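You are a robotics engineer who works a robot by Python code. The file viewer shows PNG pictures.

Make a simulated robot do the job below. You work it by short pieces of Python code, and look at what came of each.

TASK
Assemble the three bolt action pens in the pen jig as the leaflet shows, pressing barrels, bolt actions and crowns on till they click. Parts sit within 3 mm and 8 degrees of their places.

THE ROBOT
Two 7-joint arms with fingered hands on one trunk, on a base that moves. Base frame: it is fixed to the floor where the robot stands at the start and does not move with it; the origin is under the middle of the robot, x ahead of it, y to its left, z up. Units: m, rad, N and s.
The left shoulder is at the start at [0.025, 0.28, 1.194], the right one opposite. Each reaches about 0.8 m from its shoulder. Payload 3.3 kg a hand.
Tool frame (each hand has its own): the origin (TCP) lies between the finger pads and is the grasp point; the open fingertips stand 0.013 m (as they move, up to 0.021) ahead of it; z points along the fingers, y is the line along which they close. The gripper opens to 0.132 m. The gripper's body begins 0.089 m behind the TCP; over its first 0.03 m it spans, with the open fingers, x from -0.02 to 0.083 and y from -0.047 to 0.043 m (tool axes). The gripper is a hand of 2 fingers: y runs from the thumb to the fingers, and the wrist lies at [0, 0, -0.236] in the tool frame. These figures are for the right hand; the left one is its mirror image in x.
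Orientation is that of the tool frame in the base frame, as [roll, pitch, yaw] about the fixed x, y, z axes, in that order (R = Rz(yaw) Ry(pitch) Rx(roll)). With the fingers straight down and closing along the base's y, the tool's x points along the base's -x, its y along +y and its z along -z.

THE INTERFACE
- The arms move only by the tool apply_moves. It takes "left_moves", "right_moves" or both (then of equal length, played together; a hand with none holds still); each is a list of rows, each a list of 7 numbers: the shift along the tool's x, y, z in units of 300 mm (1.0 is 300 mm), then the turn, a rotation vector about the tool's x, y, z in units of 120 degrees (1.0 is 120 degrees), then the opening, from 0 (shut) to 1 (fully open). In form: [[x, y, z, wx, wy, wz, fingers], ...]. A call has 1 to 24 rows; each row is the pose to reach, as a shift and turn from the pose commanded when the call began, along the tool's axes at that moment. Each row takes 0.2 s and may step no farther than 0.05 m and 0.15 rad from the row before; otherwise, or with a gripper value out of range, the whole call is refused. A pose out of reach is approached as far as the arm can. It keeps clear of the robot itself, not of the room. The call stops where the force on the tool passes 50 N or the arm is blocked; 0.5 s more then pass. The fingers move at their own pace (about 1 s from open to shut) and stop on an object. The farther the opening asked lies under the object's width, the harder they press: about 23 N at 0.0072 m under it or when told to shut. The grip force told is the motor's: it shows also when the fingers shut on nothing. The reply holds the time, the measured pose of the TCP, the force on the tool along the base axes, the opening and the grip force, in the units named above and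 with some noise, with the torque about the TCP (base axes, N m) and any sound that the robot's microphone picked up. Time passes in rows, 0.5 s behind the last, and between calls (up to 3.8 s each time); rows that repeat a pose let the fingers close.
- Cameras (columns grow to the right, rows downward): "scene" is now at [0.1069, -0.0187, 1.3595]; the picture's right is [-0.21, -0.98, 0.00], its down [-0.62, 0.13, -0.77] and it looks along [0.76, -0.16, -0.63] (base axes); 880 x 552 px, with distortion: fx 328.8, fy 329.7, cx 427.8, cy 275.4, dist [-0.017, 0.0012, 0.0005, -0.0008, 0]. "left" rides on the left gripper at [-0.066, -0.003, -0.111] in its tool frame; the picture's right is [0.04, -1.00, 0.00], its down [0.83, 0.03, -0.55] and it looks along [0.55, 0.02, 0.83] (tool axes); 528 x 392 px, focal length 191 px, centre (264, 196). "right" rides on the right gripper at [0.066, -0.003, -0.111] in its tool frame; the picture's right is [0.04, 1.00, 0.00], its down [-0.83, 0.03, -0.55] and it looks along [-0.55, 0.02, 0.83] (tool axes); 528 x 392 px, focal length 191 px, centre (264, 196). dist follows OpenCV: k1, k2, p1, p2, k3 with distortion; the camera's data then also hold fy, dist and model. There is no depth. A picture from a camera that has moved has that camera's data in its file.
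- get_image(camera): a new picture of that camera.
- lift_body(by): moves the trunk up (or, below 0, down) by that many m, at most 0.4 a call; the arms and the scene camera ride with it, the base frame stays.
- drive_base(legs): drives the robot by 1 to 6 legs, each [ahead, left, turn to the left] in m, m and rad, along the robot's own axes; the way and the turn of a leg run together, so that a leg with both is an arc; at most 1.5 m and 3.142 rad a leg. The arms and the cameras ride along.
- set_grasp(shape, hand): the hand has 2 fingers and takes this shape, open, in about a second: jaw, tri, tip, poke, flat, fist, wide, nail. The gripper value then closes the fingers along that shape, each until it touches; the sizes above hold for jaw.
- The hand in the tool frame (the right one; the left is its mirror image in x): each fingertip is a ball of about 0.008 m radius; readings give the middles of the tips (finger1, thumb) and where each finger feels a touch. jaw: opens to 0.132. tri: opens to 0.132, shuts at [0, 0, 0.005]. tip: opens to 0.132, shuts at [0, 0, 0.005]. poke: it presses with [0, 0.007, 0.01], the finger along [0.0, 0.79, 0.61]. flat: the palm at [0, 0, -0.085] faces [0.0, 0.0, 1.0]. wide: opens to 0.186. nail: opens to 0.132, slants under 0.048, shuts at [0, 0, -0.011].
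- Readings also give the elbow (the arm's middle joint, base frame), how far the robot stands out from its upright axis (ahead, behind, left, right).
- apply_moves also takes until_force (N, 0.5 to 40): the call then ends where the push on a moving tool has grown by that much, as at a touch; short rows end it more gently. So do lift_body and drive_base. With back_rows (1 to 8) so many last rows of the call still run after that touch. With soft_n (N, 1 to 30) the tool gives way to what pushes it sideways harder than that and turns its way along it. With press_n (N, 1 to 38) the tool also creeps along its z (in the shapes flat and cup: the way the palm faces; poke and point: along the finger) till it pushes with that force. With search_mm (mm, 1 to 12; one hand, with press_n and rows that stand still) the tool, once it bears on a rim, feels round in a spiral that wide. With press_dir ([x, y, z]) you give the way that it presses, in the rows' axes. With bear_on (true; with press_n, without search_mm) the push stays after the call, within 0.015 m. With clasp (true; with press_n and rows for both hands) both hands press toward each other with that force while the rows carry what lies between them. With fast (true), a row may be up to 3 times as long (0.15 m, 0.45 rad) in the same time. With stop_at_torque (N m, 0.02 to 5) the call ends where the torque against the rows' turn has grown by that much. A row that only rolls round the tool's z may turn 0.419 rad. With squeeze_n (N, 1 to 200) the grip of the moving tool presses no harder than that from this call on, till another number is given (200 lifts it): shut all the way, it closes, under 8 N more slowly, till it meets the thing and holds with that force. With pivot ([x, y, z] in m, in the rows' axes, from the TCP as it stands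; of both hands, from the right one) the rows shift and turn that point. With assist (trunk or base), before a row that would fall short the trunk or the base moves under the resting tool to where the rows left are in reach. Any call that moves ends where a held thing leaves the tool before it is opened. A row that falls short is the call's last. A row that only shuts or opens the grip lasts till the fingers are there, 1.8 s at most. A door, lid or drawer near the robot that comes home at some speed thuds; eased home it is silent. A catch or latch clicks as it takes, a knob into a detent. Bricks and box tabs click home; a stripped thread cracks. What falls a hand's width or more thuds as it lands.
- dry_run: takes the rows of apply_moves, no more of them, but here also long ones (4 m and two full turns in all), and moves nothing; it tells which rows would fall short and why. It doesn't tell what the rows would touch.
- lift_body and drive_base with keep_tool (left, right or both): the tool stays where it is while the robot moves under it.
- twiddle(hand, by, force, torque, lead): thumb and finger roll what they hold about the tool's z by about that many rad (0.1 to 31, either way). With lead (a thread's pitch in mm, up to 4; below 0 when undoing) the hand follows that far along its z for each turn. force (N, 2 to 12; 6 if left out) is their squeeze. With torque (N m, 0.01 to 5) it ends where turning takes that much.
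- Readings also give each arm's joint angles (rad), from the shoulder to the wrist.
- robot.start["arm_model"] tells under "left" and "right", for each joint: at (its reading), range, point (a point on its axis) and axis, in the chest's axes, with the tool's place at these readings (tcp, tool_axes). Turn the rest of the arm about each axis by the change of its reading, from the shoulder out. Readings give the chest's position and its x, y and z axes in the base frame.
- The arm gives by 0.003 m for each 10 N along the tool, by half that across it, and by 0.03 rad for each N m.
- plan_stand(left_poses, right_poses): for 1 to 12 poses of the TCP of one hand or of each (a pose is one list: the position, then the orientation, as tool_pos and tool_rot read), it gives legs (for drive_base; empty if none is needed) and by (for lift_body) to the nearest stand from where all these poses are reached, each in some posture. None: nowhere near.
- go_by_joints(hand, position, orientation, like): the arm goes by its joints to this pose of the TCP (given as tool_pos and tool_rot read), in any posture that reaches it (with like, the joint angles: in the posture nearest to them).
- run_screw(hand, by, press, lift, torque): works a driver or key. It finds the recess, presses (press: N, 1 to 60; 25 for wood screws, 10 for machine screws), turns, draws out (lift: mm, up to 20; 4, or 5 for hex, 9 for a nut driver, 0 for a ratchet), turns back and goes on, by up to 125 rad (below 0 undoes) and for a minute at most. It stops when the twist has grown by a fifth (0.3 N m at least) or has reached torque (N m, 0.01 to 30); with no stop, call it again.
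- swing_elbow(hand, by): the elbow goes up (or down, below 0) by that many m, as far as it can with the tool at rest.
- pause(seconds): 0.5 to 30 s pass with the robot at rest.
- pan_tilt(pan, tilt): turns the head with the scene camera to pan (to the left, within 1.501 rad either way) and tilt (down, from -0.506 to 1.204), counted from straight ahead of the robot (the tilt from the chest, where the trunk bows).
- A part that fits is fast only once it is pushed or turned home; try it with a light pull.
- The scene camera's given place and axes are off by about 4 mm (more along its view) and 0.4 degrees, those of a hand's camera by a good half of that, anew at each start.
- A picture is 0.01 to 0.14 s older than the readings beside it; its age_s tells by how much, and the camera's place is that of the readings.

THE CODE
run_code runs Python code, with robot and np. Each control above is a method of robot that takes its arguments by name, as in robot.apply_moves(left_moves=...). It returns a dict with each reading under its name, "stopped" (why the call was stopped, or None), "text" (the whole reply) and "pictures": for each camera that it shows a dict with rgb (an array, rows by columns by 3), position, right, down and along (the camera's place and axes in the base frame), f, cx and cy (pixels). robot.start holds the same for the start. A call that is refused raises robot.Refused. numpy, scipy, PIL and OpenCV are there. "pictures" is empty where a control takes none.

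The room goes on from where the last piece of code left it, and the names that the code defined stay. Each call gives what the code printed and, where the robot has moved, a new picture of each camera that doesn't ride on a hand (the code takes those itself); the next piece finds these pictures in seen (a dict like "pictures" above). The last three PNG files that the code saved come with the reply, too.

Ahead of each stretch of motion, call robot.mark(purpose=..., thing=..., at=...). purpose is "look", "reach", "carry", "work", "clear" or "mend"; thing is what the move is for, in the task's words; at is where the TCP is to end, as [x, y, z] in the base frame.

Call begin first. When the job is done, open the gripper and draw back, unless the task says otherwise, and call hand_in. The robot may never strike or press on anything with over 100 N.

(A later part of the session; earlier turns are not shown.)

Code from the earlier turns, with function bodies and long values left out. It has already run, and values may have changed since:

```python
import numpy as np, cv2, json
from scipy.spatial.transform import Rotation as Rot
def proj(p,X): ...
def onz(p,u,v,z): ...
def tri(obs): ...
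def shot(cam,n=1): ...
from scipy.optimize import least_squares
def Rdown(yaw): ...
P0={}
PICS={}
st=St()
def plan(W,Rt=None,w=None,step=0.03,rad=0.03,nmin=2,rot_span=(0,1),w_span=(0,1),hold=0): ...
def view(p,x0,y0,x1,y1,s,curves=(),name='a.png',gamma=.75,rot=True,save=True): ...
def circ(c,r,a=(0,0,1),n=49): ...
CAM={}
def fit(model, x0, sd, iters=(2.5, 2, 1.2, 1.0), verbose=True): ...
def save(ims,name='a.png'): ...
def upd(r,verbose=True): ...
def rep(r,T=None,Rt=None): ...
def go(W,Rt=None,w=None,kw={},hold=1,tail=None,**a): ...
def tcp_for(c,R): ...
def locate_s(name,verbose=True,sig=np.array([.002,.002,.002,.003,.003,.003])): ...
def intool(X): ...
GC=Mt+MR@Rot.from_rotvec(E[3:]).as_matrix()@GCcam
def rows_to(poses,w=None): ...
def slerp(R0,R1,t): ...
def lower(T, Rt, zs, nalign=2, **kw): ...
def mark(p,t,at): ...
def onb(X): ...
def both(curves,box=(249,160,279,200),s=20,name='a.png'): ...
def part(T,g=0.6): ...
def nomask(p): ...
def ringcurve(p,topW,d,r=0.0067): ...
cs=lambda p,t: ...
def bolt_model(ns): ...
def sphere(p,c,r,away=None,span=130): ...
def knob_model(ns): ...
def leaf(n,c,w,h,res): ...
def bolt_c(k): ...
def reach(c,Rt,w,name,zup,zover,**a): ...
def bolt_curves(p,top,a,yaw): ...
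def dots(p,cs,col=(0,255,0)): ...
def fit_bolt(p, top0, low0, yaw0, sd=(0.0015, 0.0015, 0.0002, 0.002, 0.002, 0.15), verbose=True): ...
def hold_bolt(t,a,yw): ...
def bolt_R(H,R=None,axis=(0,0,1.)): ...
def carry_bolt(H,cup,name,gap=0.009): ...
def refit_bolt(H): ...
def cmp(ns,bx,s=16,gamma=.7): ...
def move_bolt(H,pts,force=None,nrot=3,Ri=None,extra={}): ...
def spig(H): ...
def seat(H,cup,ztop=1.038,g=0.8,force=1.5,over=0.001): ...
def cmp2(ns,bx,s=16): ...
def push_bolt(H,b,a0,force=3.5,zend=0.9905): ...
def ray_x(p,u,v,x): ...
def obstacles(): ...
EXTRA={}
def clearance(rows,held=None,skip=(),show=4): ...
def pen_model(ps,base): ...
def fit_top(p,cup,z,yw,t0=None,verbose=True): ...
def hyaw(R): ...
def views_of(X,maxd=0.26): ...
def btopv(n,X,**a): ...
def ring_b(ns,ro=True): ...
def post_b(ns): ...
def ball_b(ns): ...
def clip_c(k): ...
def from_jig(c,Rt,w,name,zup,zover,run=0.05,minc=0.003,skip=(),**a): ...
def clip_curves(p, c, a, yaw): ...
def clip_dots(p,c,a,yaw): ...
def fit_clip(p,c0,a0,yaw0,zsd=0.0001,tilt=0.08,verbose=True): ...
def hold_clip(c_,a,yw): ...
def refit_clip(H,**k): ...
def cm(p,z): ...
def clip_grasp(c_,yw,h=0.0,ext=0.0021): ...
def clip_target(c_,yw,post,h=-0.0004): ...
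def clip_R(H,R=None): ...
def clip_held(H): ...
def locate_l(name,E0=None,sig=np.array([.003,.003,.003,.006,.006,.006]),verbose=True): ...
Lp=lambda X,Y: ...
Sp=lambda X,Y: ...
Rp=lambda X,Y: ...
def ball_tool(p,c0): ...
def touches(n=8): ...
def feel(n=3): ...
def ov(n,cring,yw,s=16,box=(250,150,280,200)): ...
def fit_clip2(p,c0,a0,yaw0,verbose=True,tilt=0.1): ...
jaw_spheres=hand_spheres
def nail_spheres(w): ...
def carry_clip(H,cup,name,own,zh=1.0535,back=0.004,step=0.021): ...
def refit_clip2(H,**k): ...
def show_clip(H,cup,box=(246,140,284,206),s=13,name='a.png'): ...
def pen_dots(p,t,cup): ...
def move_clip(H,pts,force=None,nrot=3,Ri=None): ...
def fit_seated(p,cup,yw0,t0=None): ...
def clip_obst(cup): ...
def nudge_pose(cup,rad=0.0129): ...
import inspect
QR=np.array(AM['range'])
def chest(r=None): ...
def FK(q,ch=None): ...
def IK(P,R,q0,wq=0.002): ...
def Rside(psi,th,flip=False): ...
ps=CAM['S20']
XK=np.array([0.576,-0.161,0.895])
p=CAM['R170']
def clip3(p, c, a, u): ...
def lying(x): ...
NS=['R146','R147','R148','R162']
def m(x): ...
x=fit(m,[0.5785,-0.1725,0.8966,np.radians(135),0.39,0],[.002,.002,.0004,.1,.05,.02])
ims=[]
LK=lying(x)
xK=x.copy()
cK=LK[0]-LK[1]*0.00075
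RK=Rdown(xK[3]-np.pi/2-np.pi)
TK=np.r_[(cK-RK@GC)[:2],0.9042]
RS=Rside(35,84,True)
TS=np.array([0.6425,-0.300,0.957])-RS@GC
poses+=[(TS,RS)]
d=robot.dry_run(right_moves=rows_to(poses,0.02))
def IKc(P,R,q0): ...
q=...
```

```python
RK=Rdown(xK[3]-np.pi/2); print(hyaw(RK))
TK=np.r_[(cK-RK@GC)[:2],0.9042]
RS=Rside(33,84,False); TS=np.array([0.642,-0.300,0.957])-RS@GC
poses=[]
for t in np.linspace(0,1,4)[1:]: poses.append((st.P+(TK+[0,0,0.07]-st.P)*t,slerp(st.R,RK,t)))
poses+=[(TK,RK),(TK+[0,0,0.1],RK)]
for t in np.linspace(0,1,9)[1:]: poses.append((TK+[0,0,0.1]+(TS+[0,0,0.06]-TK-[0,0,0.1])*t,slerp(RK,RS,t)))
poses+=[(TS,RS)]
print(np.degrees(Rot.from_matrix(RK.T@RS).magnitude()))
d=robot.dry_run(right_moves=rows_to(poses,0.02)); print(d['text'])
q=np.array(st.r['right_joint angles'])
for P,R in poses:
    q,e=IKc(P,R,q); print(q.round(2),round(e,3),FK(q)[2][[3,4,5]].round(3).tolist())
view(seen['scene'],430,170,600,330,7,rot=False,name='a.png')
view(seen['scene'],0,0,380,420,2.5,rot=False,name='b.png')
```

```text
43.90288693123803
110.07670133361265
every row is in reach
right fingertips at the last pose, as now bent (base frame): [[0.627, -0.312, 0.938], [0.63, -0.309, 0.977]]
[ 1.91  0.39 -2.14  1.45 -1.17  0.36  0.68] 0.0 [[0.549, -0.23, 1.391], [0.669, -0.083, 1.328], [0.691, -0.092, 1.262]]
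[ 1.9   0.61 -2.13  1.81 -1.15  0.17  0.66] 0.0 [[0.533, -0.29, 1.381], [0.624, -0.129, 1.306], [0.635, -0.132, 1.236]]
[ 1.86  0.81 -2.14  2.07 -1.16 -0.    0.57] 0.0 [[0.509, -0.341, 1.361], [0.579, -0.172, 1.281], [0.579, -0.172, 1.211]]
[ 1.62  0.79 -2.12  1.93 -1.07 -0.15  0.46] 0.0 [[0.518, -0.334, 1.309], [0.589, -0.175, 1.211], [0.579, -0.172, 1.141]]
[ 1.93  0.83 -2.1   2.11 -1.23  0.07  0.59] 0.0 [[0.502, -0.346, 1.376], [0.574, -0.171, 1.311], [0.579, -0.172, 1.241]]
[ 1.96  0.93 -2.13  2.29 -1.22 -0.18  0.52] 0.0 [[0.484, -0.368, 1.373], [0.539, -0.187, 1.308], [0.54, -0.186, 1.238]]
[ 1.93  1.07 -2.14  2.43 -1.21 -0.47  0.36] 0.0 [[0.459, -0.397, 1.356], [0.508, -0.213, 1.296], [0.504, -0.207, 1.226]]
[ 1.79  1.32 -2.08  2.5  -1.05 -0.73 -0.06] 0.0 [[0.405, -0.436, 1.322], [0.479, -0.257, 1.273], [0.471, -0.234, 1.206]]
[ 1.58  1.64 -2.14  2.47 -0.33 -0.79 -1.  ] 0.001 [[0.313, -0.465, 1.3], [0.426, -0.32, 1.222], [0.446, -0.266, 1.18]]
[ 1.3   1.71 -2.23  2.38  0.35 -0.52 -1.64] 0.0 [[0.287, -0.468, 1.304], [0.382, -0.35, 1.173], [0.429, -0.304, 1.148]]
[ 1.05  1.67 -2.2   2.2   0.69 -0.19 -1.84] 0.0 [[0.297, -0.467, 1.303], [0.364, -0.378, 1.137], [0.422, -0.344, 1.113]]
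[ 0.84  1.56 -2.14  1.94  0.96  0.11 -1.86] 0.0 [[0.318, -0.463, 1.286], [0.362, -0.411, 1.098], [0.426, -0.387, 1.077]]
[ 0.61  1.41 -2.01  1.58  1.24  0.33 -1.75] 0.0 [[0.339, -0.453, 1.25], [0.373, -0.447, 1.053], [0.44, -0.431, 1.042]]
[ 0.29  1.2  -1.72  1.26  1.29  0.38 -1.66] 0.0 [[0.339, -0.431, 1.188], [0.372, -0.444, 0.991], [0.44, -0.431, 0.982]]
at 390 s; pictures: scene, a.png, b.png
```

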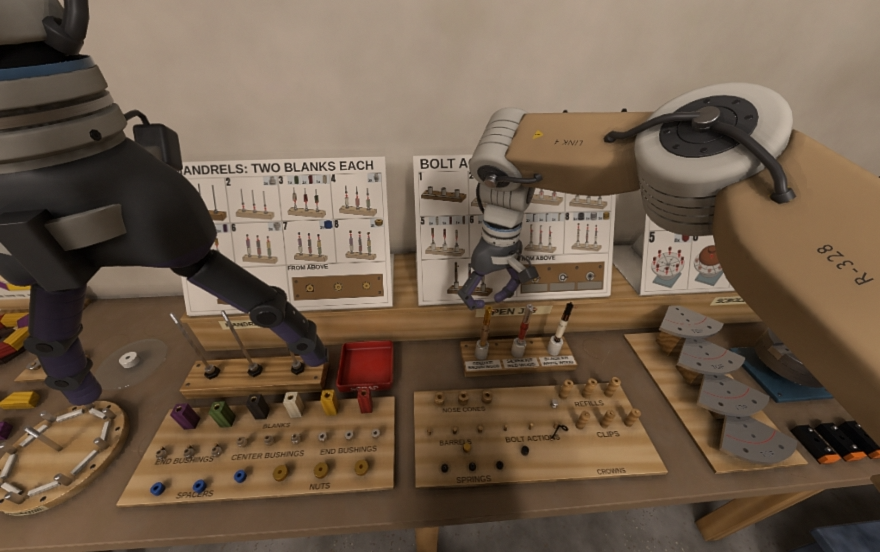

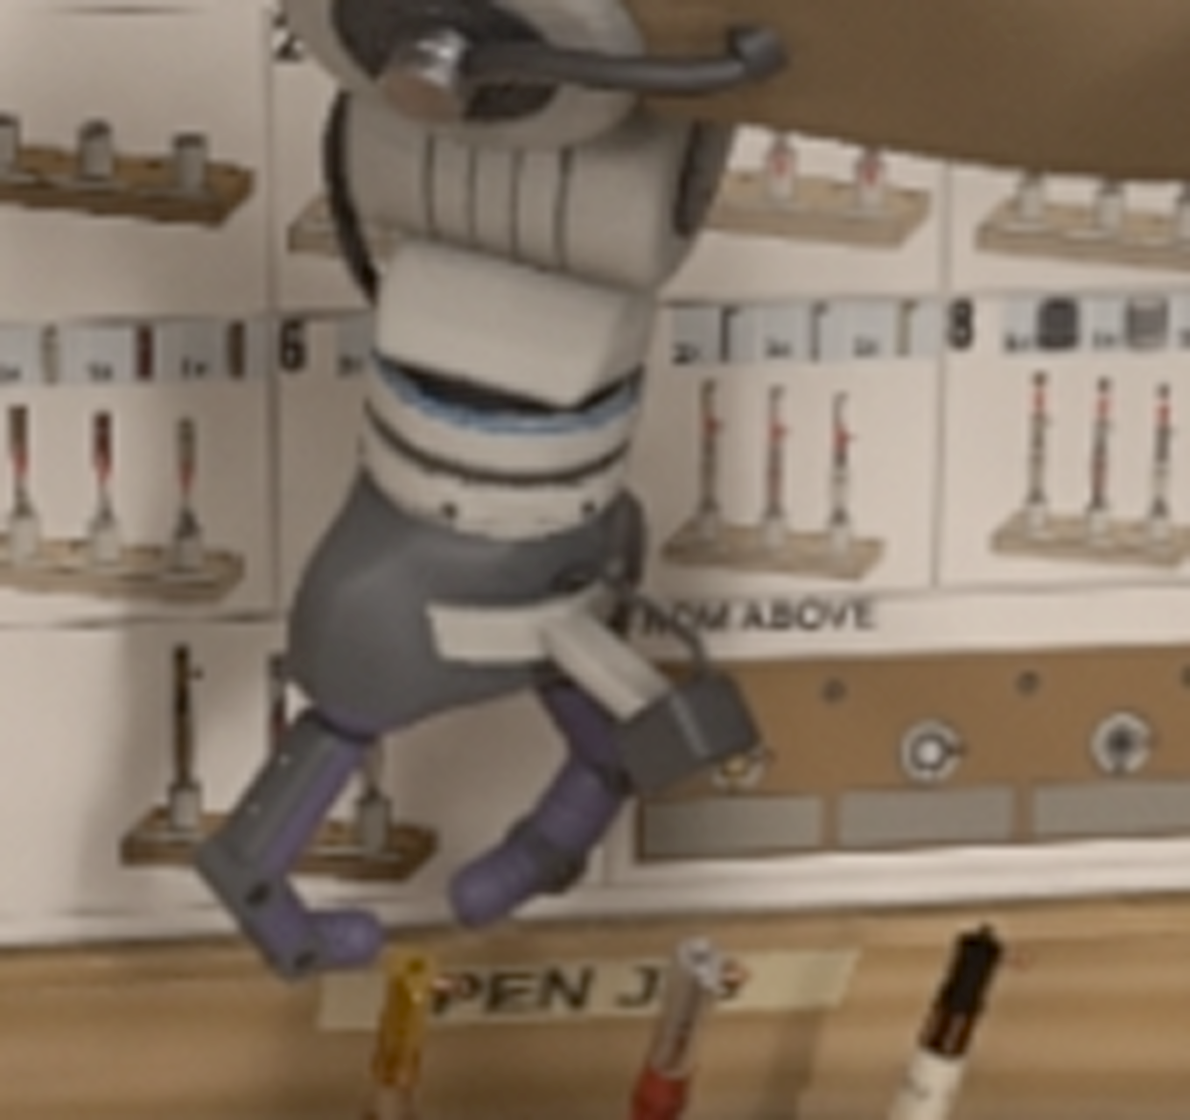

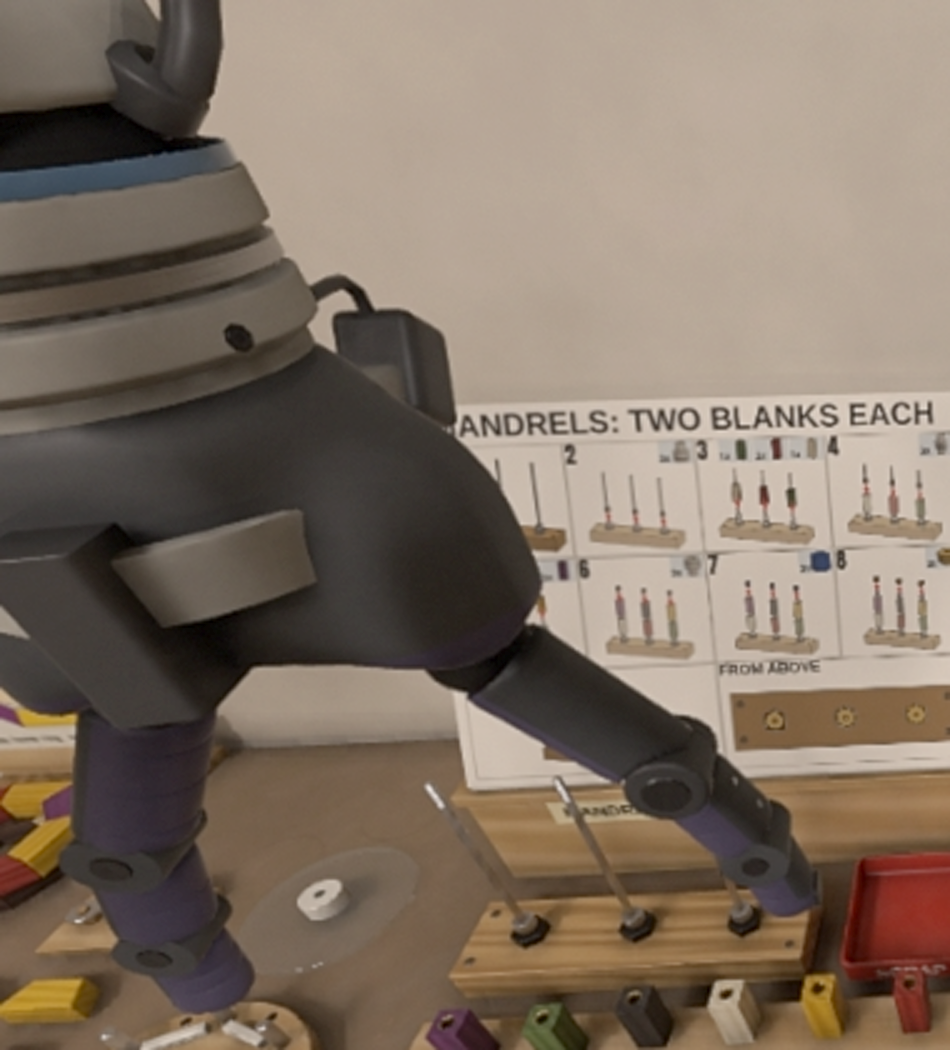

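```python
Th=TK+[0,0,0.066]; d=Th[:2]-st.P[:2]; d/=np.linalg.norm(d)
W=[np.r_[st.P[:2]+d*0.004,1.062],np.r_[st.P[:2]+d*0.06,1.06],Th]
a=dict(hold=0,rad=0.02,step=0.028,rot_span=(0.1,0.9))
rows,_=plan(W,RK,**a); print(len(rows)); assert clearance(rows)>0.003
mark('mend','black clip',TK)
r=go(W,RK,**a)
r=robot.set_grasp(shape='jaw',hand='right'); hand_spheres=jaw_spheres; st.w=0.132; upd(r); rep(r)
d=clip3(st.p,*LK); uv=proj(st.p,[XK])[0]
save(np.hstack([view(st.p,uv[0]-30,uv[1]-25,uv[0]+30,uv[1]+25,10,c,save=False,gamma=.6) for c in (dots(st.p,[d['ring'],d['hole'],d['ball']]+d['blade']),())]))
```

```text
11
clearance mm [('cupL', np.float64(12.4), 0), ('cupLtop', np.float64(13.4), 0), ('cupLhandle', np.float64(18.2), 0), ('cupLclip', np.float64(18.3), 0)]
R179 landmarks 16 rms px 0.188 d [-0.51  1.34 -0.03 -0.55  0.51  0.34]
R179 t=393.4 lm=16 P=[ 578.52 -172.03  969.16] err=[-0.39 -0.29 -1.04] rerr=[ 0.7 -2.1 -2.4]
   read-vis=[-0.8 -1.5 -0.6] F=[-0.8, 0.1, 0.0] w=0.0213 g=0.1 tips=[[-0.0002, 0.0199, -0.0107], [-0.0004, -0.0196, -0.0102]]
R180 t=394.3 lm=14 P=[ 579.07 -171.62  969.9 ]
   read-vis=[ 0.  -1.1 -2.2] F=[-0.5, 0.3, 0.2] w=0.1252 g=0.0 tips=[[0.0001, 0.0707, 0.0062], [-0.0003, -0.0718, 0.0052]]
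at 394 s; pictures: scene, a.png
```

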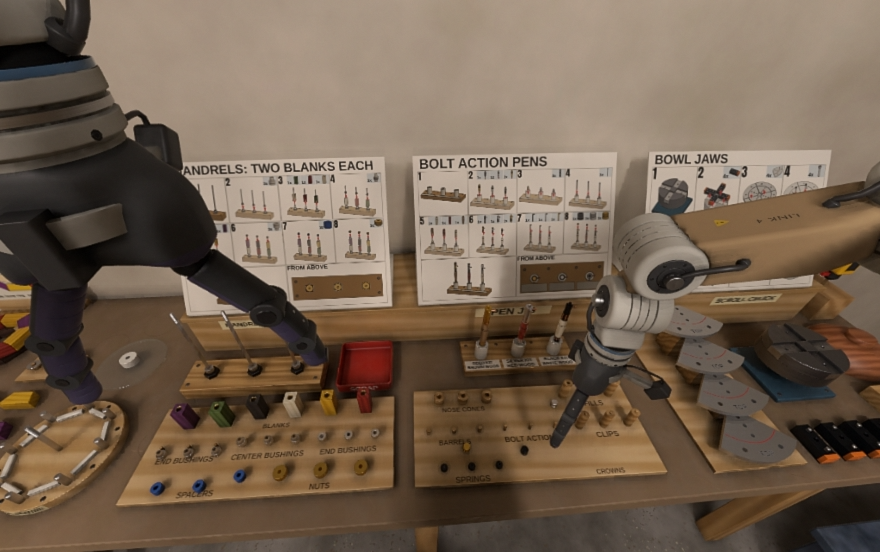

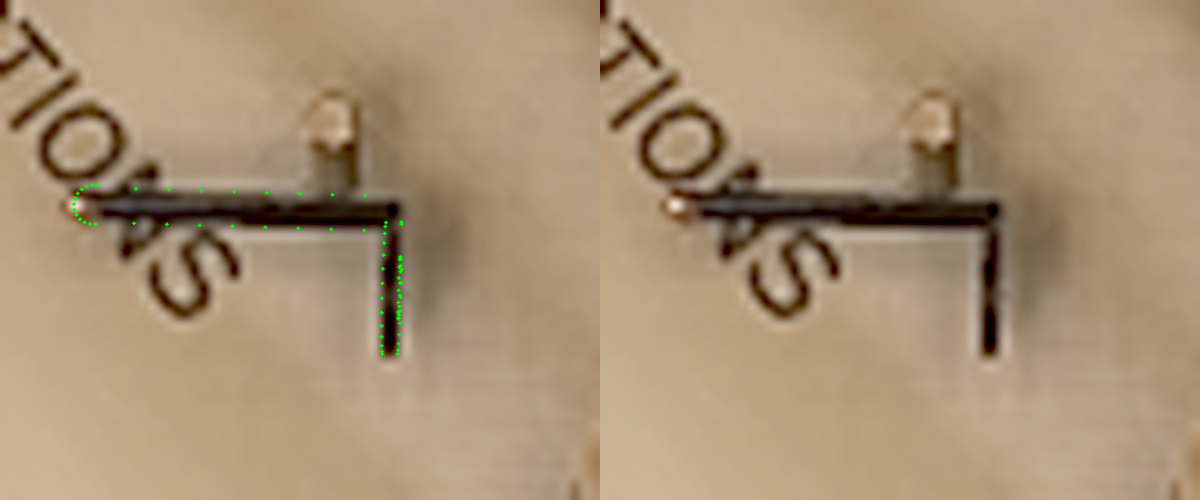

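```python
RK=Rdown(np.radians(45.5))@Rot.from_euler('y',np.radians(12)).as_matrix()
gK=np.r_[cK[:2],0.8996]
T=tcp_for(gK+[0,0,0.0035],RK)
EXTRA['pinK']=(np.array([0.5849,-0.1572,0.89]),np.array([0.5849,-0.1572,0.9025]),0.0027)
P0_,R0_=st.P.copy(),st.R.copy()
us=[0.05,0.12,0.2,0.3,0.42,0.56,0.72,0.86,0.95,1,1]; ws=[0.10,0.07,0.04,0.02,0.013,0.013,0.013,0.013,0.013,0.013,0.013]
rows=[]
for u,w in zip(us,ws): rows+=rows_to([(np.r_[P0_[:2]+(T[:2]-P0_[:2])*min(1,u/0.56),P0_[2]+(T[2]-P0_[2])*u],slerp(R0_,RK,min(1,u/0.56)))],w)
clearance(rows); print(robot.dry_run(right_moves=rows)['text'])
mark('mend','black clip',tcp_for(gK,RK))
r=robot.apply_moves(right_moves=rows); st.w=0.013; upd(r); rep(r,T,RK)
print(intool(gK)*1000)
d=clip3(st.p,*LK); uv=proj(st.p,[cK])[0]
save(np.hstack([view(st.p,uv[0]-30,uv[1]-35,uv[0]+50,uv[1]+25,8,c,save=False,gamma=.6) for c in (dots(st.p,[d['ring'],d['hole'],d['ball']]+d['blade']),())]))
```

```text
clearance mm [('clipK', np.float64(5.8), 7), ('pinK', np.float64(6.2), 9), ('ref1', np.float64(11.1), 9), ('ref2', np.float64(24.3), 0)]
every row is in reach
right fingertips at the last pose, as now bent (base frame): [[0.526, -0.123, 0.902], [0.631, -0.225, 0.902]]
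R181 landmarks 9 rms px 0.293 d [-0.26  0.23  0.01 -3.2   0.03  0.25]
R181 t=397.1 lm=9 P=[ 579.67 -171.33  908.78] err=[ 0.04 -0.33  0.81] rerr=[0.2 2.1 0.6]
   read-vis=[-0.3 -0.6 -1.6] F=[0.4, -0.4, 0.2] w=0.0132 g=0.0 tips=[[0.0001, 0.0094, 0.0035], [-0.0001, -0.0127, 0.0029]]
[-1.0262 -0.1253  9.1725]
at 397 s; pictures: scene, a.png
```

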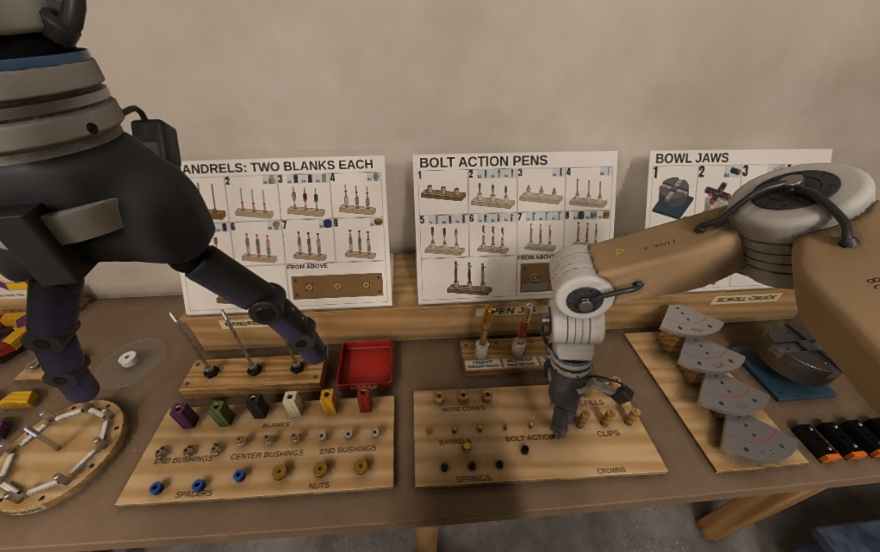

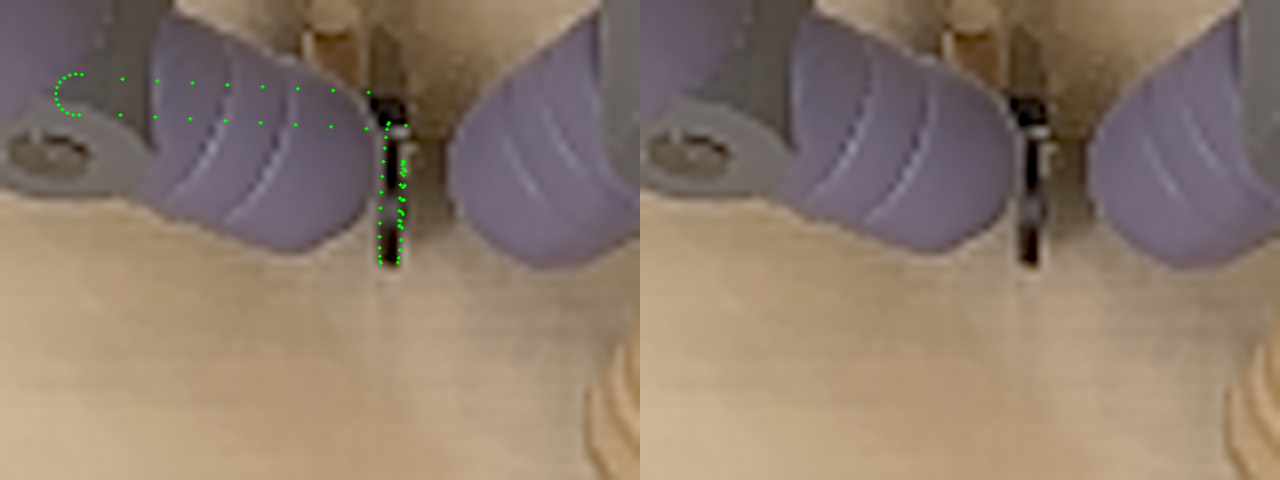

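```python
T=gK-RK@np.array([0,-0.0012,0.005]); T=np.r_[T[:2],0.9044]; T=part(T,0.9)
r=lower(T,RK,[0.9078,0.9064,0.9052,0.9044,0.9044],nalign=2,until_force=2.5); print(r['stopped'])
print(intool(gK)*1000)
def lookK(box=(236,150,316,210),s=8):
    d=clip3(st.p,*LK)
    save(np.hstack([view(st.p,*box,s,c,save=False,gamma=.6) for c in (dots(st.p,[d['ring'],d['hole'],d['ball']]+d['blade']),())]))
lookK()
```

```text
R182 landmarks 9 rms px 0.293 d [ 0.1   0.08 -0.95 -4.99  0.53  0.79]
R182 t=398.3 lm=9 P=[ 579.34 -170.98  906.59] err=[ 0.29 -0.41  2.19] rerr=[1.6 1.5 1. ]
   read-vis=[-0.9 -1.3 -0.9] F=[-0.3, -0.1, -0.6] w=0.0128 g=0.0 tips=[[-0.0004, 0.0144, 0.0048], [0.0, -0.0152, 0.0052]]
   stopped in row 4 (right hand): the force on the tool changed by as much as was asked; the commanded pose now lies on the row's line, as far along as the tool got
stopped in row 4 (right hand): the force on the tool changed by as much as was asked; the commanded pose now lies on the row's line, as far along as the tool got
[-0.5336 -0.6101  7.0301]
at 398 s; pictures: scene, a.png
```

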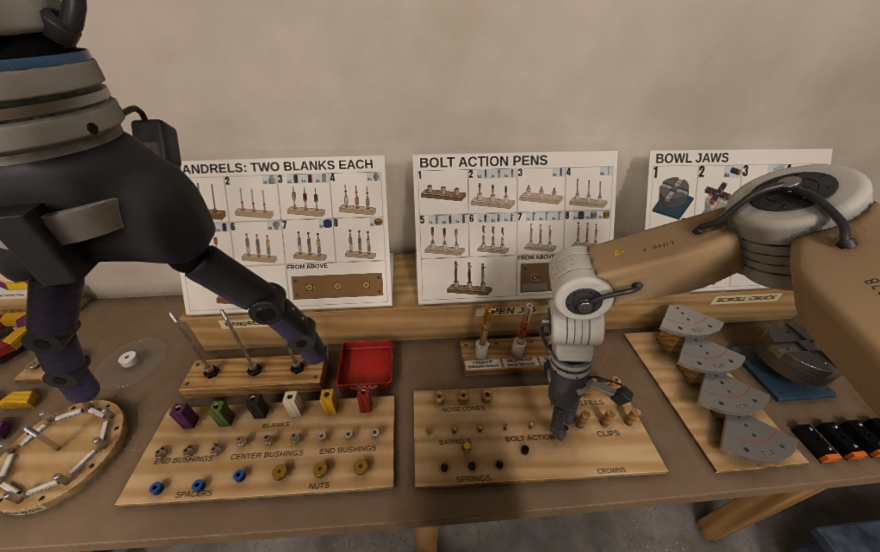

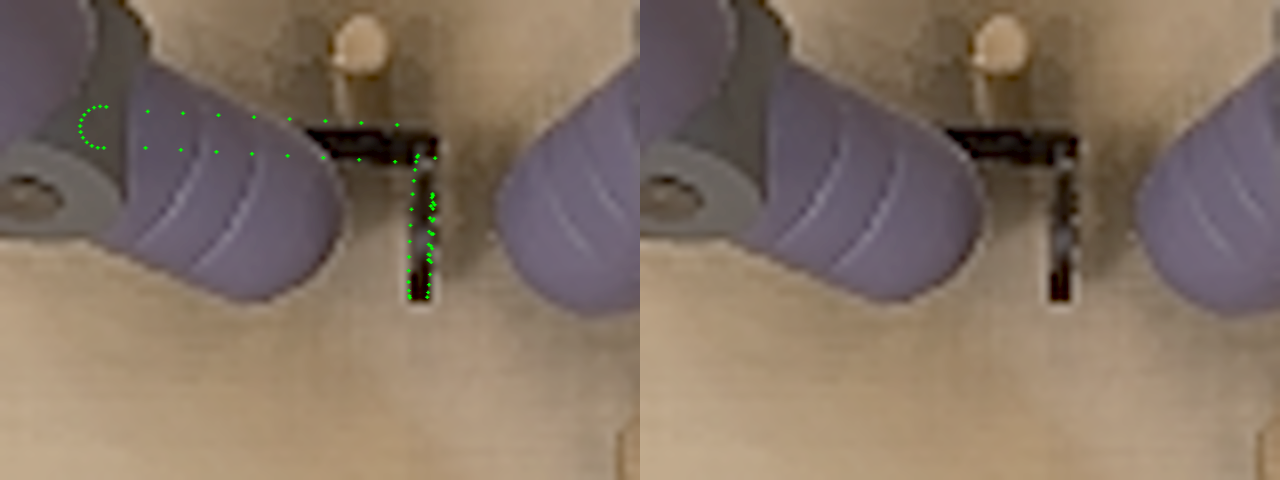

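```python
T=gK-RK@np.array([0,-0.0005,0.005]); T=part(np.r_[T[:2],0.9047],0.8)
rows=rows_to([((st.P+T)/2,RK),(T,RK),(T,RK)],0.013)+rows_to([(T,RK)],0.0)
r=robot.apply_moves(right_moves=rows,squeeze_n=4); st.w=0; upd(r); rep(r,T,RK); print(r['stopped'])
print(intool(cK)*1000)
lookK()
```

```text
R183 landmarks 10 rms px 0.28 d [ 0.07  0.08 -0.29 -2.41 -1.65  1.  ]
R183 t=399.6 lm=10 P=[ 579.88 -169.55  906.62] err=[0.42 1.42 1.92] rerr=[-1.6 -7.5 -0.8]
   read-vis=[-0.1 -0.8 -0.9] F=[0.9, -1.2, 7.2] w=0.0000 g=2.9 tips=[[0.0001, 0.0085, 0.0052], [-0.0002, -0.0073, 0.005]]
   right_mean force [0.22, -1.01, 5.19]
   right_touch [[-0.0028, 0.0046, 0.013], [-0.0047, -0.0089, 0.0127]]
None
[ 0.3237 -1.1531  9.8766]
at 400 s; pictures: scene, a.png
```

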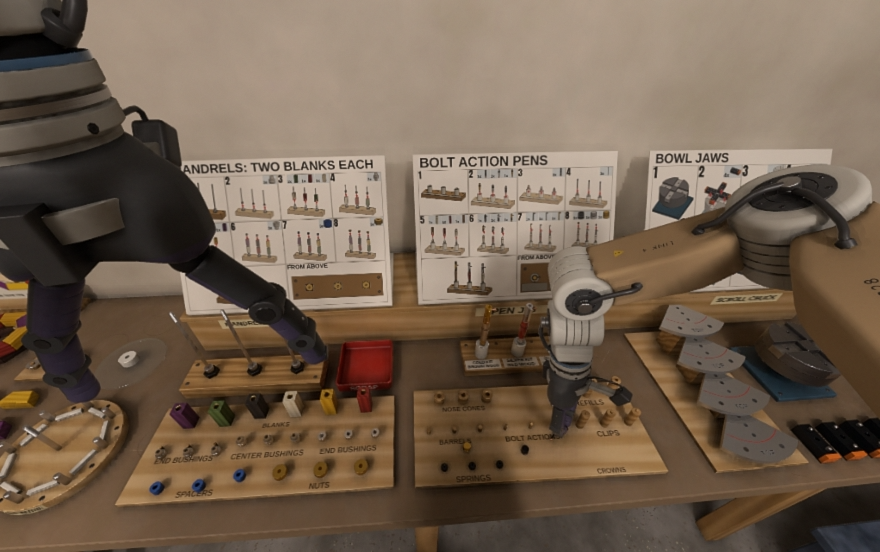

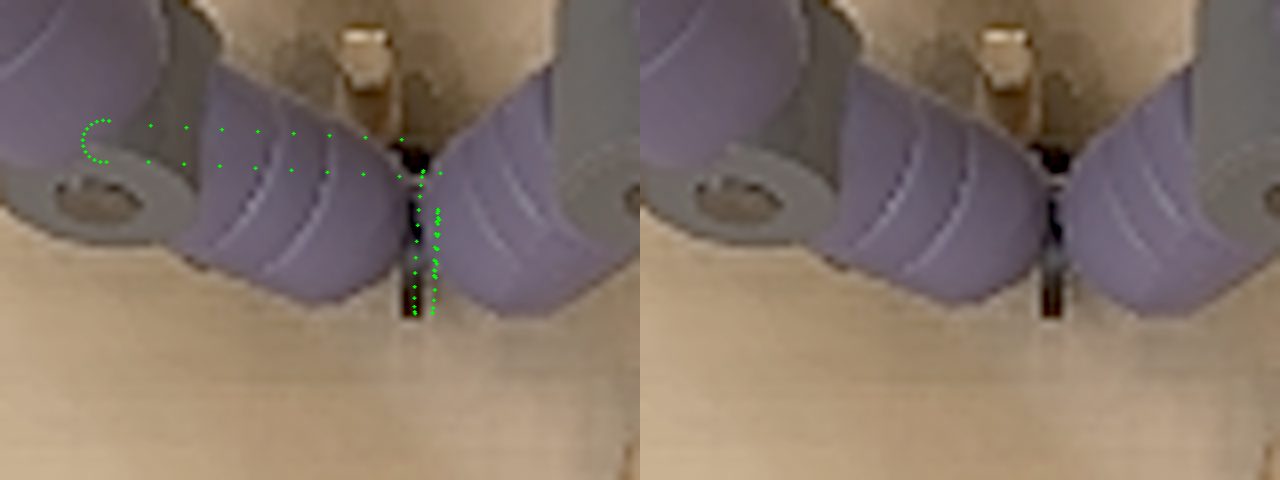

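```python
P0_=st.P.copy(); Rc=st.R.copy()
poses=[(P0_+[0,0,d],Rc) for d in (0.001,0.004,0.009,0.016,0.024,0.028,0.028)]
mark('mend','black clip',poses[-1][0])
r=robot.apply_moves(right_moves=rows_to(poses,0.0)); upd(r); rep(r,poses[-1][0],Rc); print(r['stopped'])
view(st.p,216,120,336,220,10,gamma=.6)
```

```text
R184 landmarks 11 rms px 0.285 d [ 0.66  0.28 -1.15 -1.34 -1.92  1.56]
R184 t=401.2 lm=11 P=[ 578.45 -169.69  932.42] err=[-1.42 -0.14 -2.2 ] rerr=[-0.4  2.3  0.9]
   read-vis=[ 0.2 -2.  -1.3] F=[-0.4, -0.1, 0.2] w=0.0000 g=2.6 tips=[[-0.0009, 0.0064, 0.0055], [0.0006, -0.007, 0.0043]]
   right_touch [[0.0002, 0.0014, 0.0045], [0.0001, -0.0014, 0.0049]]
None
at 401 s; pictures: scene, a.png
```

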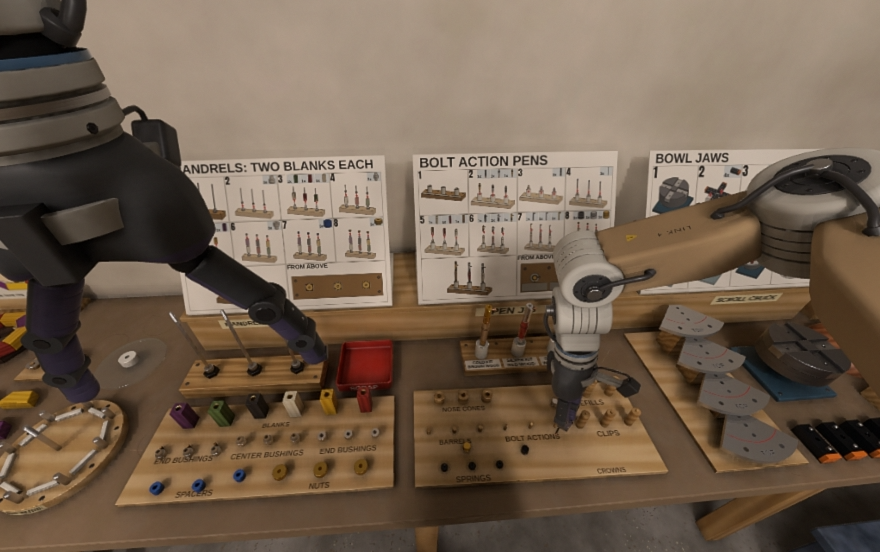

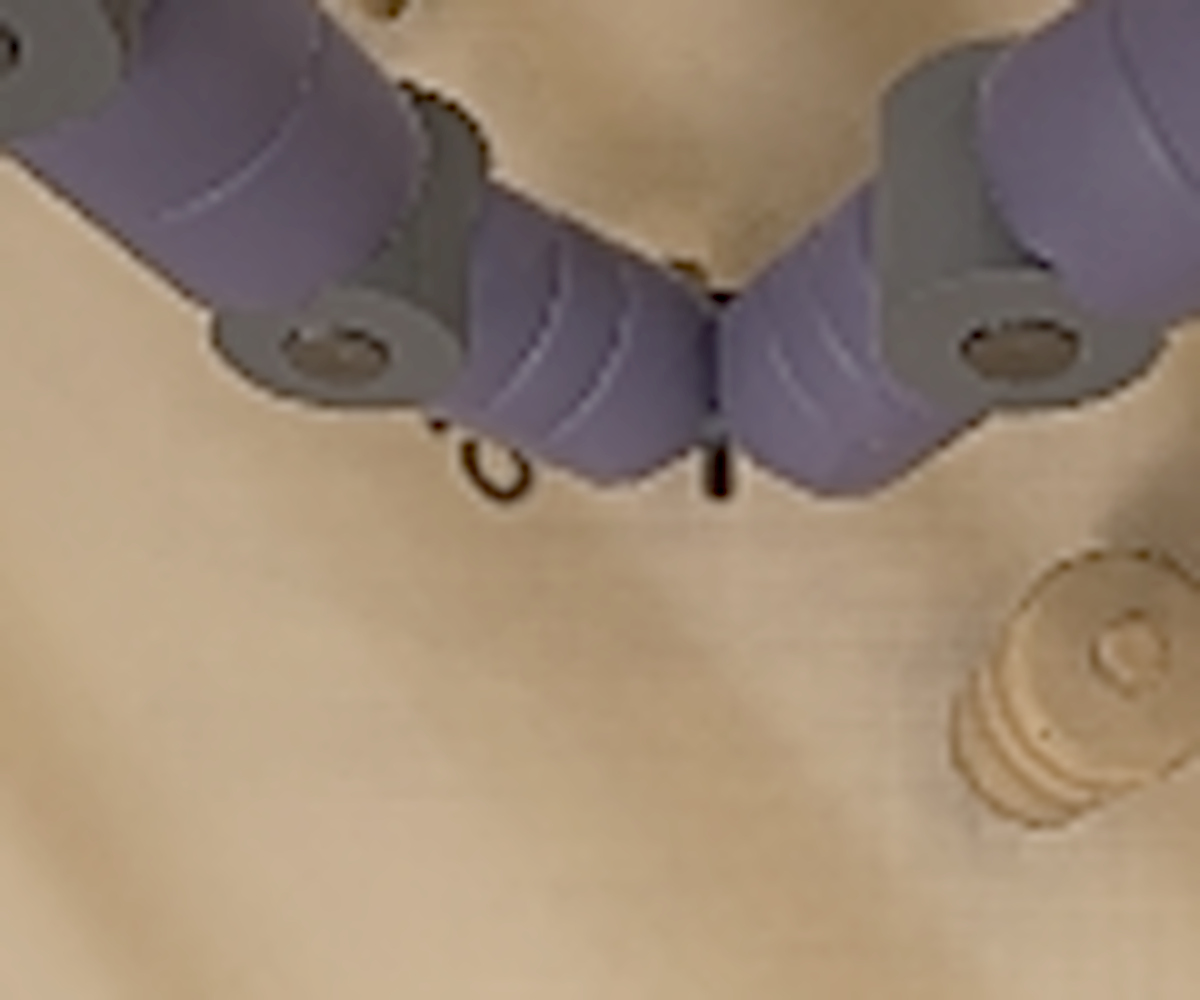

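```python
PICS['S21']=shot('scene',10); ps=locate_s('S21')
# clip as picked, in the tool frame
ang=np.radians(79); uK=np.array([-np.sin(ang),0,np.cos(ang)]); aK=np.array([0,-1.,0]); tK=np.array([0.0003,-0.0003,0.0055])+aK*0.00075
def world(t,a,u,P=None,R=None):
    P=st.P if P is None else P; R=st.R if R is None else R
    return P+R@t,R@a,R@u
def clipdots(p,c,a,u):
    d=clip3(p,c,a,u); v=np.cross(a,u); s=np.linspace(0.0065,0.011,4)[:,None]
    return dots(p,[d['ring'],d['ball']]+d['blade']+[c+s*u+0.0018*v,c+s*u-0.0018*v])
cw=world(tK,aK,uK); uv=proj(ps,[cw[0]])[0].astype(int)
box=(uv[0]-25,uv[1]-20,uv[0]+15,uv[1]+25)
save(np.hstack([view(ps,*box,16,c,save=False,gamma=.6,rot=False) for c in (clipdots(ps,*cw),())]),'a.png')
both(clipdots(st.p,*cw),box=(250,160,280,200),s=20,name='b.png')
print(ps['position'])
```

```text
S21 22 rms 0.175 [-2.49  2.68  0.59  3.72  0.84 -1.25]
[0.3147 0.096  1.4765]
at 401 s; pictures: a.png, b.png
```

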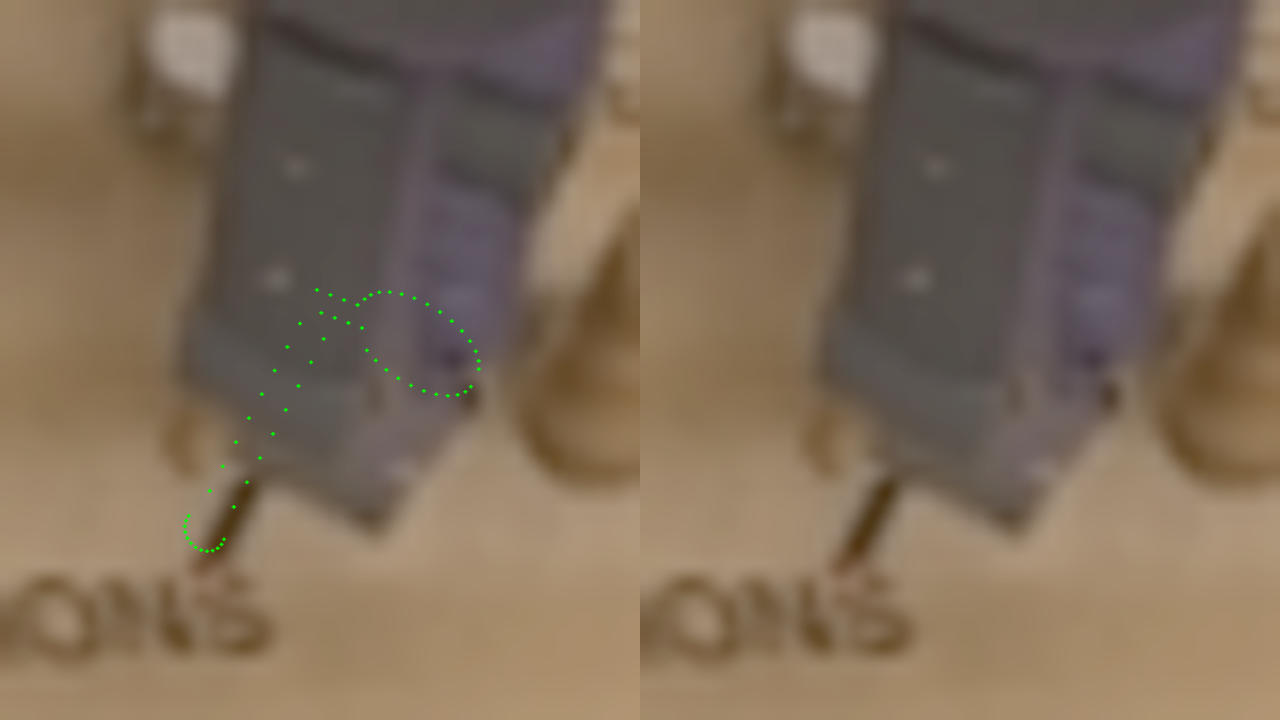

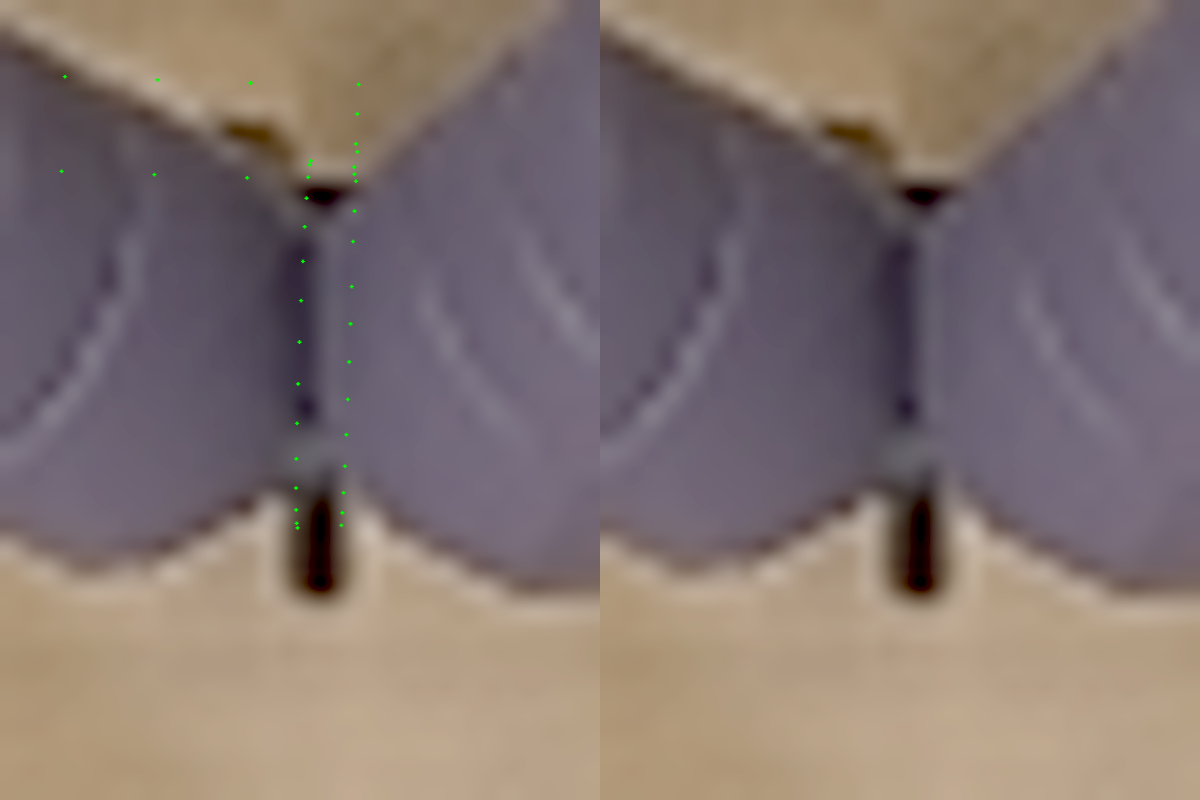

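```python
BOXES=dict(pl4=(0.480,0.570,-0.56,-0.408,0.918),pl3=(0.555,0.645,-0.58,-0.411,0.937),pl2=(0.625,0.72,-0.59,-0.412,0.958),pl1=(0.695,0.80,-0.60,-0.412,0.98),table=(0.452,1.0,-1,1,0.886),board=(0.49,0.67,-0.325,0.10,0.893))
BODY=np.array([(0,y,z,0.023) for y in (-0.024,0,0.024) for z in (-0.108,-0.12)]+[(0,0,z,0.036) for z in (-0.145,-0.17,-0.195)]+[(0,0,-0.236,0.048),(0,0,-0.30,0.055),(0.070,-0.003,-0.118,0.018)]+[(x_,0,-0.12,0.011) for x_ in (0.03,0.045,0.058)])
def clear2(rows,held=None,skip=()):
    best={}; prev=np.r_[np.zeros(6),st.w/0.132]; O=obstacles()
    for i,row in enumerate(rows):
        row=np.array(row)
        for t in (0.33,0.67,1):
            q=prev+(row-prev)*t; P=st.P+st.R@q[:3]*0.3; R=st.R@Rot.from_rotvec(q[3:6]*2*np.pi/3).as_matrix()
            S=np.vstack([hand_spheres(q[6]*0.132)[:-16],BODY]+([held] if held is not None else [])); X=P+S[:,:3]@R.T
            for k,b in BOXES.items():
                d=np.linalg.norm(np.stack([np.maximum(0,np.maximum(b[0]-X[:,0],X[:,0]-b[1])),np.maximum(0,np.maximum(b[2]-X[:,1],X[:,1]-b[3])),np.maximum(0,X[:,2]-b[4])],1),axis=1)-S[:,3]
                if k not in best or d.min()<best[k][0]: best[k]=(d.min(),i)
            for k,(a,b,r) in O.items():
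                if any(k.startswith(s) for s in skip): continue
                u=np.clip((X-a)@(b-a)/((b-a)@(b-a)),0,1); d=(np.linalg.norm(X-a-u[:,None]*(b-a),axis=1)-S[:,3]-r).min()
                if k not in best or d<best[k][0]: best[k]=(d,i)
        prev=row
    out=sorted(best.items(),key=lambda kv:kv[1][0])[:7]; print('clearance mm',[(k,round(float(v[0])*1000,1),v[1]) for k,v in out]); return out[0][1][0]
tK=np.array([0.0012,-0.0010,0.0085]); HK=dict(t=tK,a=aK,u=uK)
eK=tK+uK*0.0102-aK*0.0324     # blade's ball in the tool frame
PO3=np.r_[onb(P0['ref3']+[0,0.0013,0])[:2],0.936]
RS=Rside(33,85,False); TS=PO3+[0,0,0.014]-RS@eK; print(TS,TS+RS@tK)
W=[st.P+[0,0,0.075],np.r_[(st.P[:2]+TS[:2])/2+[-0.01,0],1.025],TS+[0,0,0.02],TS]
a=dict(hold=2,rad=0.03,step=0.02,rot_span=(0.1,0.93))
rows,_=plan(W,RS,**a); print(len(rows))
clear2(rows,clip_held(HK))
low=rows_to([(TS-[0,0,0.028],RS)],0.006); clear2([low[0]]*1+[low[0]],None) if False else None
P_s,R_s,w_s=st.P,st.R,st.w; st.P,st.R=TS,RS; clear2(rows_to([(TS-[0,0,0.028],RS)],0.006)); st.P,st.R=P_s,R_s
print(robot.dry_run(right_moves=rows[:24])['text'])
```

```text
[ 0.6384 -0.3011  0.9822] [ 0.6462 -0.2974  0.9824]
29
clearance mm [('ref3', 8.4, 26), ('clipK', 10.3, 0), ('clipG', 14.1, 26), ('pinK', 15.5, 0), ('board', 26.3, 0), ('ref1', 30.1, 0), ('table', 33.3, 0)]
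clearance mm [('ref3', -2.2, 0), ('board', 8.8, 0), ('clipG', 11.0, 0), ('pl3', 12.5, 0), ('table', 15.6, 0), ('pl4', 17.1, 0), ('pl2', 29.8, 0)]
right hand would fall short: row 12, 13, 14, 15, 16, 17, 18, 19, 20, 21, 22 (row 12: joint 3, 4 at its end (1 is at the shoulder); short by 0.007 m and 0.07 rad; another posture of the arm reaches the last pose; with assist the robot looks for a place from which the rows are in reach)
right fingertips at the last pose, as now bent (base frame): [[0.642, -0.299, 0.984], [0.643, -0.299, 0.998]]
at 401 s; pictures: scene
```

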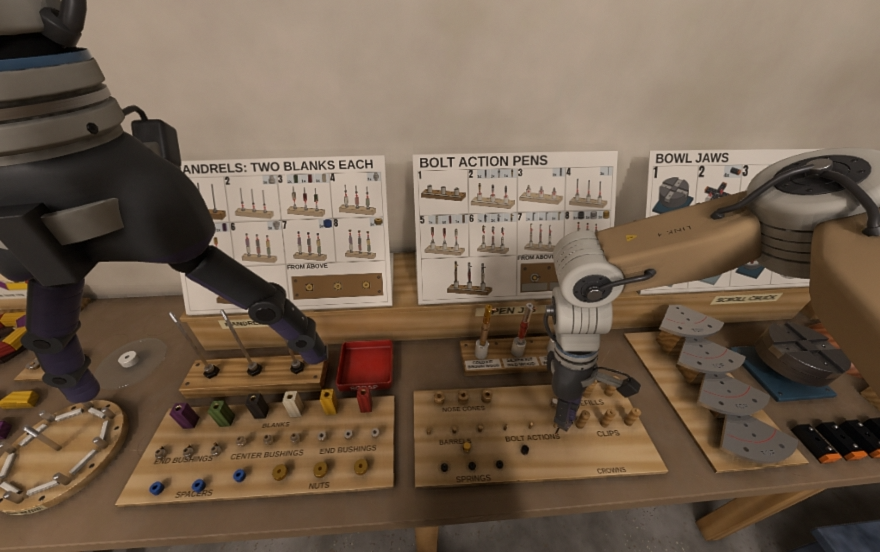

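```python
def swing(n=22,zc=0.992,r0=3,p1=12,yawfirst=0.0):
    P0_,R0_=st.P.copy(),st.R.copy(); poses=[]
    for i in range(1,n+1):
        sm=lambda t:(lambda t:t*t*(3-2*t))(np.clip(t,0,1))
        uz=sm(i/6); ux=sm((i-2.5)/(p1-2.5)); t=np.clip((i-r0)/(n-1-r0),0,1); ur=t-0.35*np.sin(2*np.pi*t)/(2*np.pi)
        z=P0_[2]+(zc-P0_[2])*uz+(TS[2]-zc)*sm((i-n+5)/5)
        poses.append((np.r_[P0_[:2]+(TS[:2]-P0_[:2])*ux,z],slerp(R0_,RS,ur)))
    return rows_to(poses+[poses[-1]]*2,0.0)
rows=swing(); A=np.array(rows); print(np.linalg.norm(np.diff(A[:,3:6],axis=0),axis=1).max()*2.094,np.linalg.norm(np.diff(A[:,:3],axis=0),axis=1).max()*.3)
clear2(rows,clip_held(HK)); print(robot.dry_run(right_moves=rows)['text'])
```

```text
0.15110902050899894 0.022650907581673724
clearance mm [('ref3', 8.4, 21), ('clipK', 10.4, 0), ('clipG', 14.1, 21), ('pinK', 15.8, 0), ('board', 26.6, 0), ('ref1', 30.3, 0), ('table', 33.6, 0)]
every row is in reach
right fingertips at the last pose, as now bent (base frame): [[0.644, -0.3, 0.973], [0.644, -0.3, 0.987]]
at 401 s; pictures: scene
```

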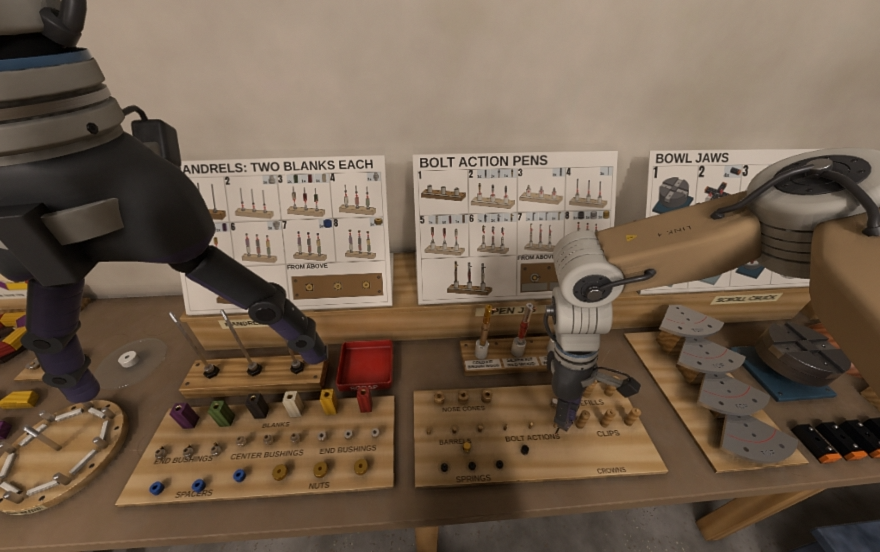

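```python
src=inspect.getsource(swing).replace('0.35*np.sin','0.28*np.sin'); exec(src)
TS=TS+[0,0,0.002]
rows=swing(zc=0.998); A=np.array(rows); print(np.linalg.norm(np.diff(A[:,3:6],axis=0),axis=1).max()*2.094)
assert clear2(rows,clip_held(HK))>0.008; tx=robot.dry_run(right_moves=rows)['text']; print(tx); assert tx.startswith('every')
mark('mend','black clip',TS-[0,0,0.028])
r=robot.apply_moves(right_moves=rows); upd(r); rep(r,TS,RS); print(r['stopped'],r['right_joint angles'],r['right_elbow'])
view(st.p,0,0,528,392,2,name='b.png')
PICS['S22']=shot('scene',10); ps=locate_s('S22')
cw=world(tK,aK,uK); uv=proj(ps,[PO3])[0].astype(int)
box=(uv[0]-20,uv[1]-32,uv[0]+25,uv[1]+18)
save(np.hstack([view(ps,*box,16,c,save=False,gamma=.6,rot=False) for c in (clipdots(ps,*cw)+dots(ps,[circ(PO3,0.007,n=21)],(255,0,0)),())]),'a.png')
```

```text
0.14339150310277415
clearance mm [('ref3', 10.4, 21), ('clipK', 10.4, 0), ('clipG', 15.0, 21), ('pinK', 16.0, 0), ('board', 26.8, 0), ('ref1', 30.4, 0), ('table', 33.8, 0)]
every row is in reach
right fingertips at the last pose, as now bent (base frame): [[0.644, -0.3, 0.975], [0.644, -0.3, 0.989]]
R185 landmarks 6 rms px 0.356 d [-0.01  1.05  2.39  1.66 -1.43  0.8 ]
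R185 t=406.1 lm=6 P=[ 639.6  -301.27  981.04] err=[ 1.23 -0.2  -3.15] rerr=[4.1 7.6 3.1]
   read-vis=[-0.8 -2.   0.7] F=[0.2, 0.1, -0.4] w=0.0000 g=3.4 tips=[[-0.0003, 0.0072, 0.0053], [0.0006, -0.007, 0.0043]]
   right_mean force [0.29, -0.56, -0.16]
   right_touch [[0.001, 0.0008, 0.0048], [-0.0003, -0.0009, 0.0048]]
None [0.562, 1.264, -2.07, 1.361, 1.382, 0.293, -1.649] [0.3534, -0.4386, 1.2123]
S22 27 rms 0.176 [-2.62  3.01  0.47  4.32  1.13 -1.05]
at 406 s; pictures: scene, b.png, a.png
```

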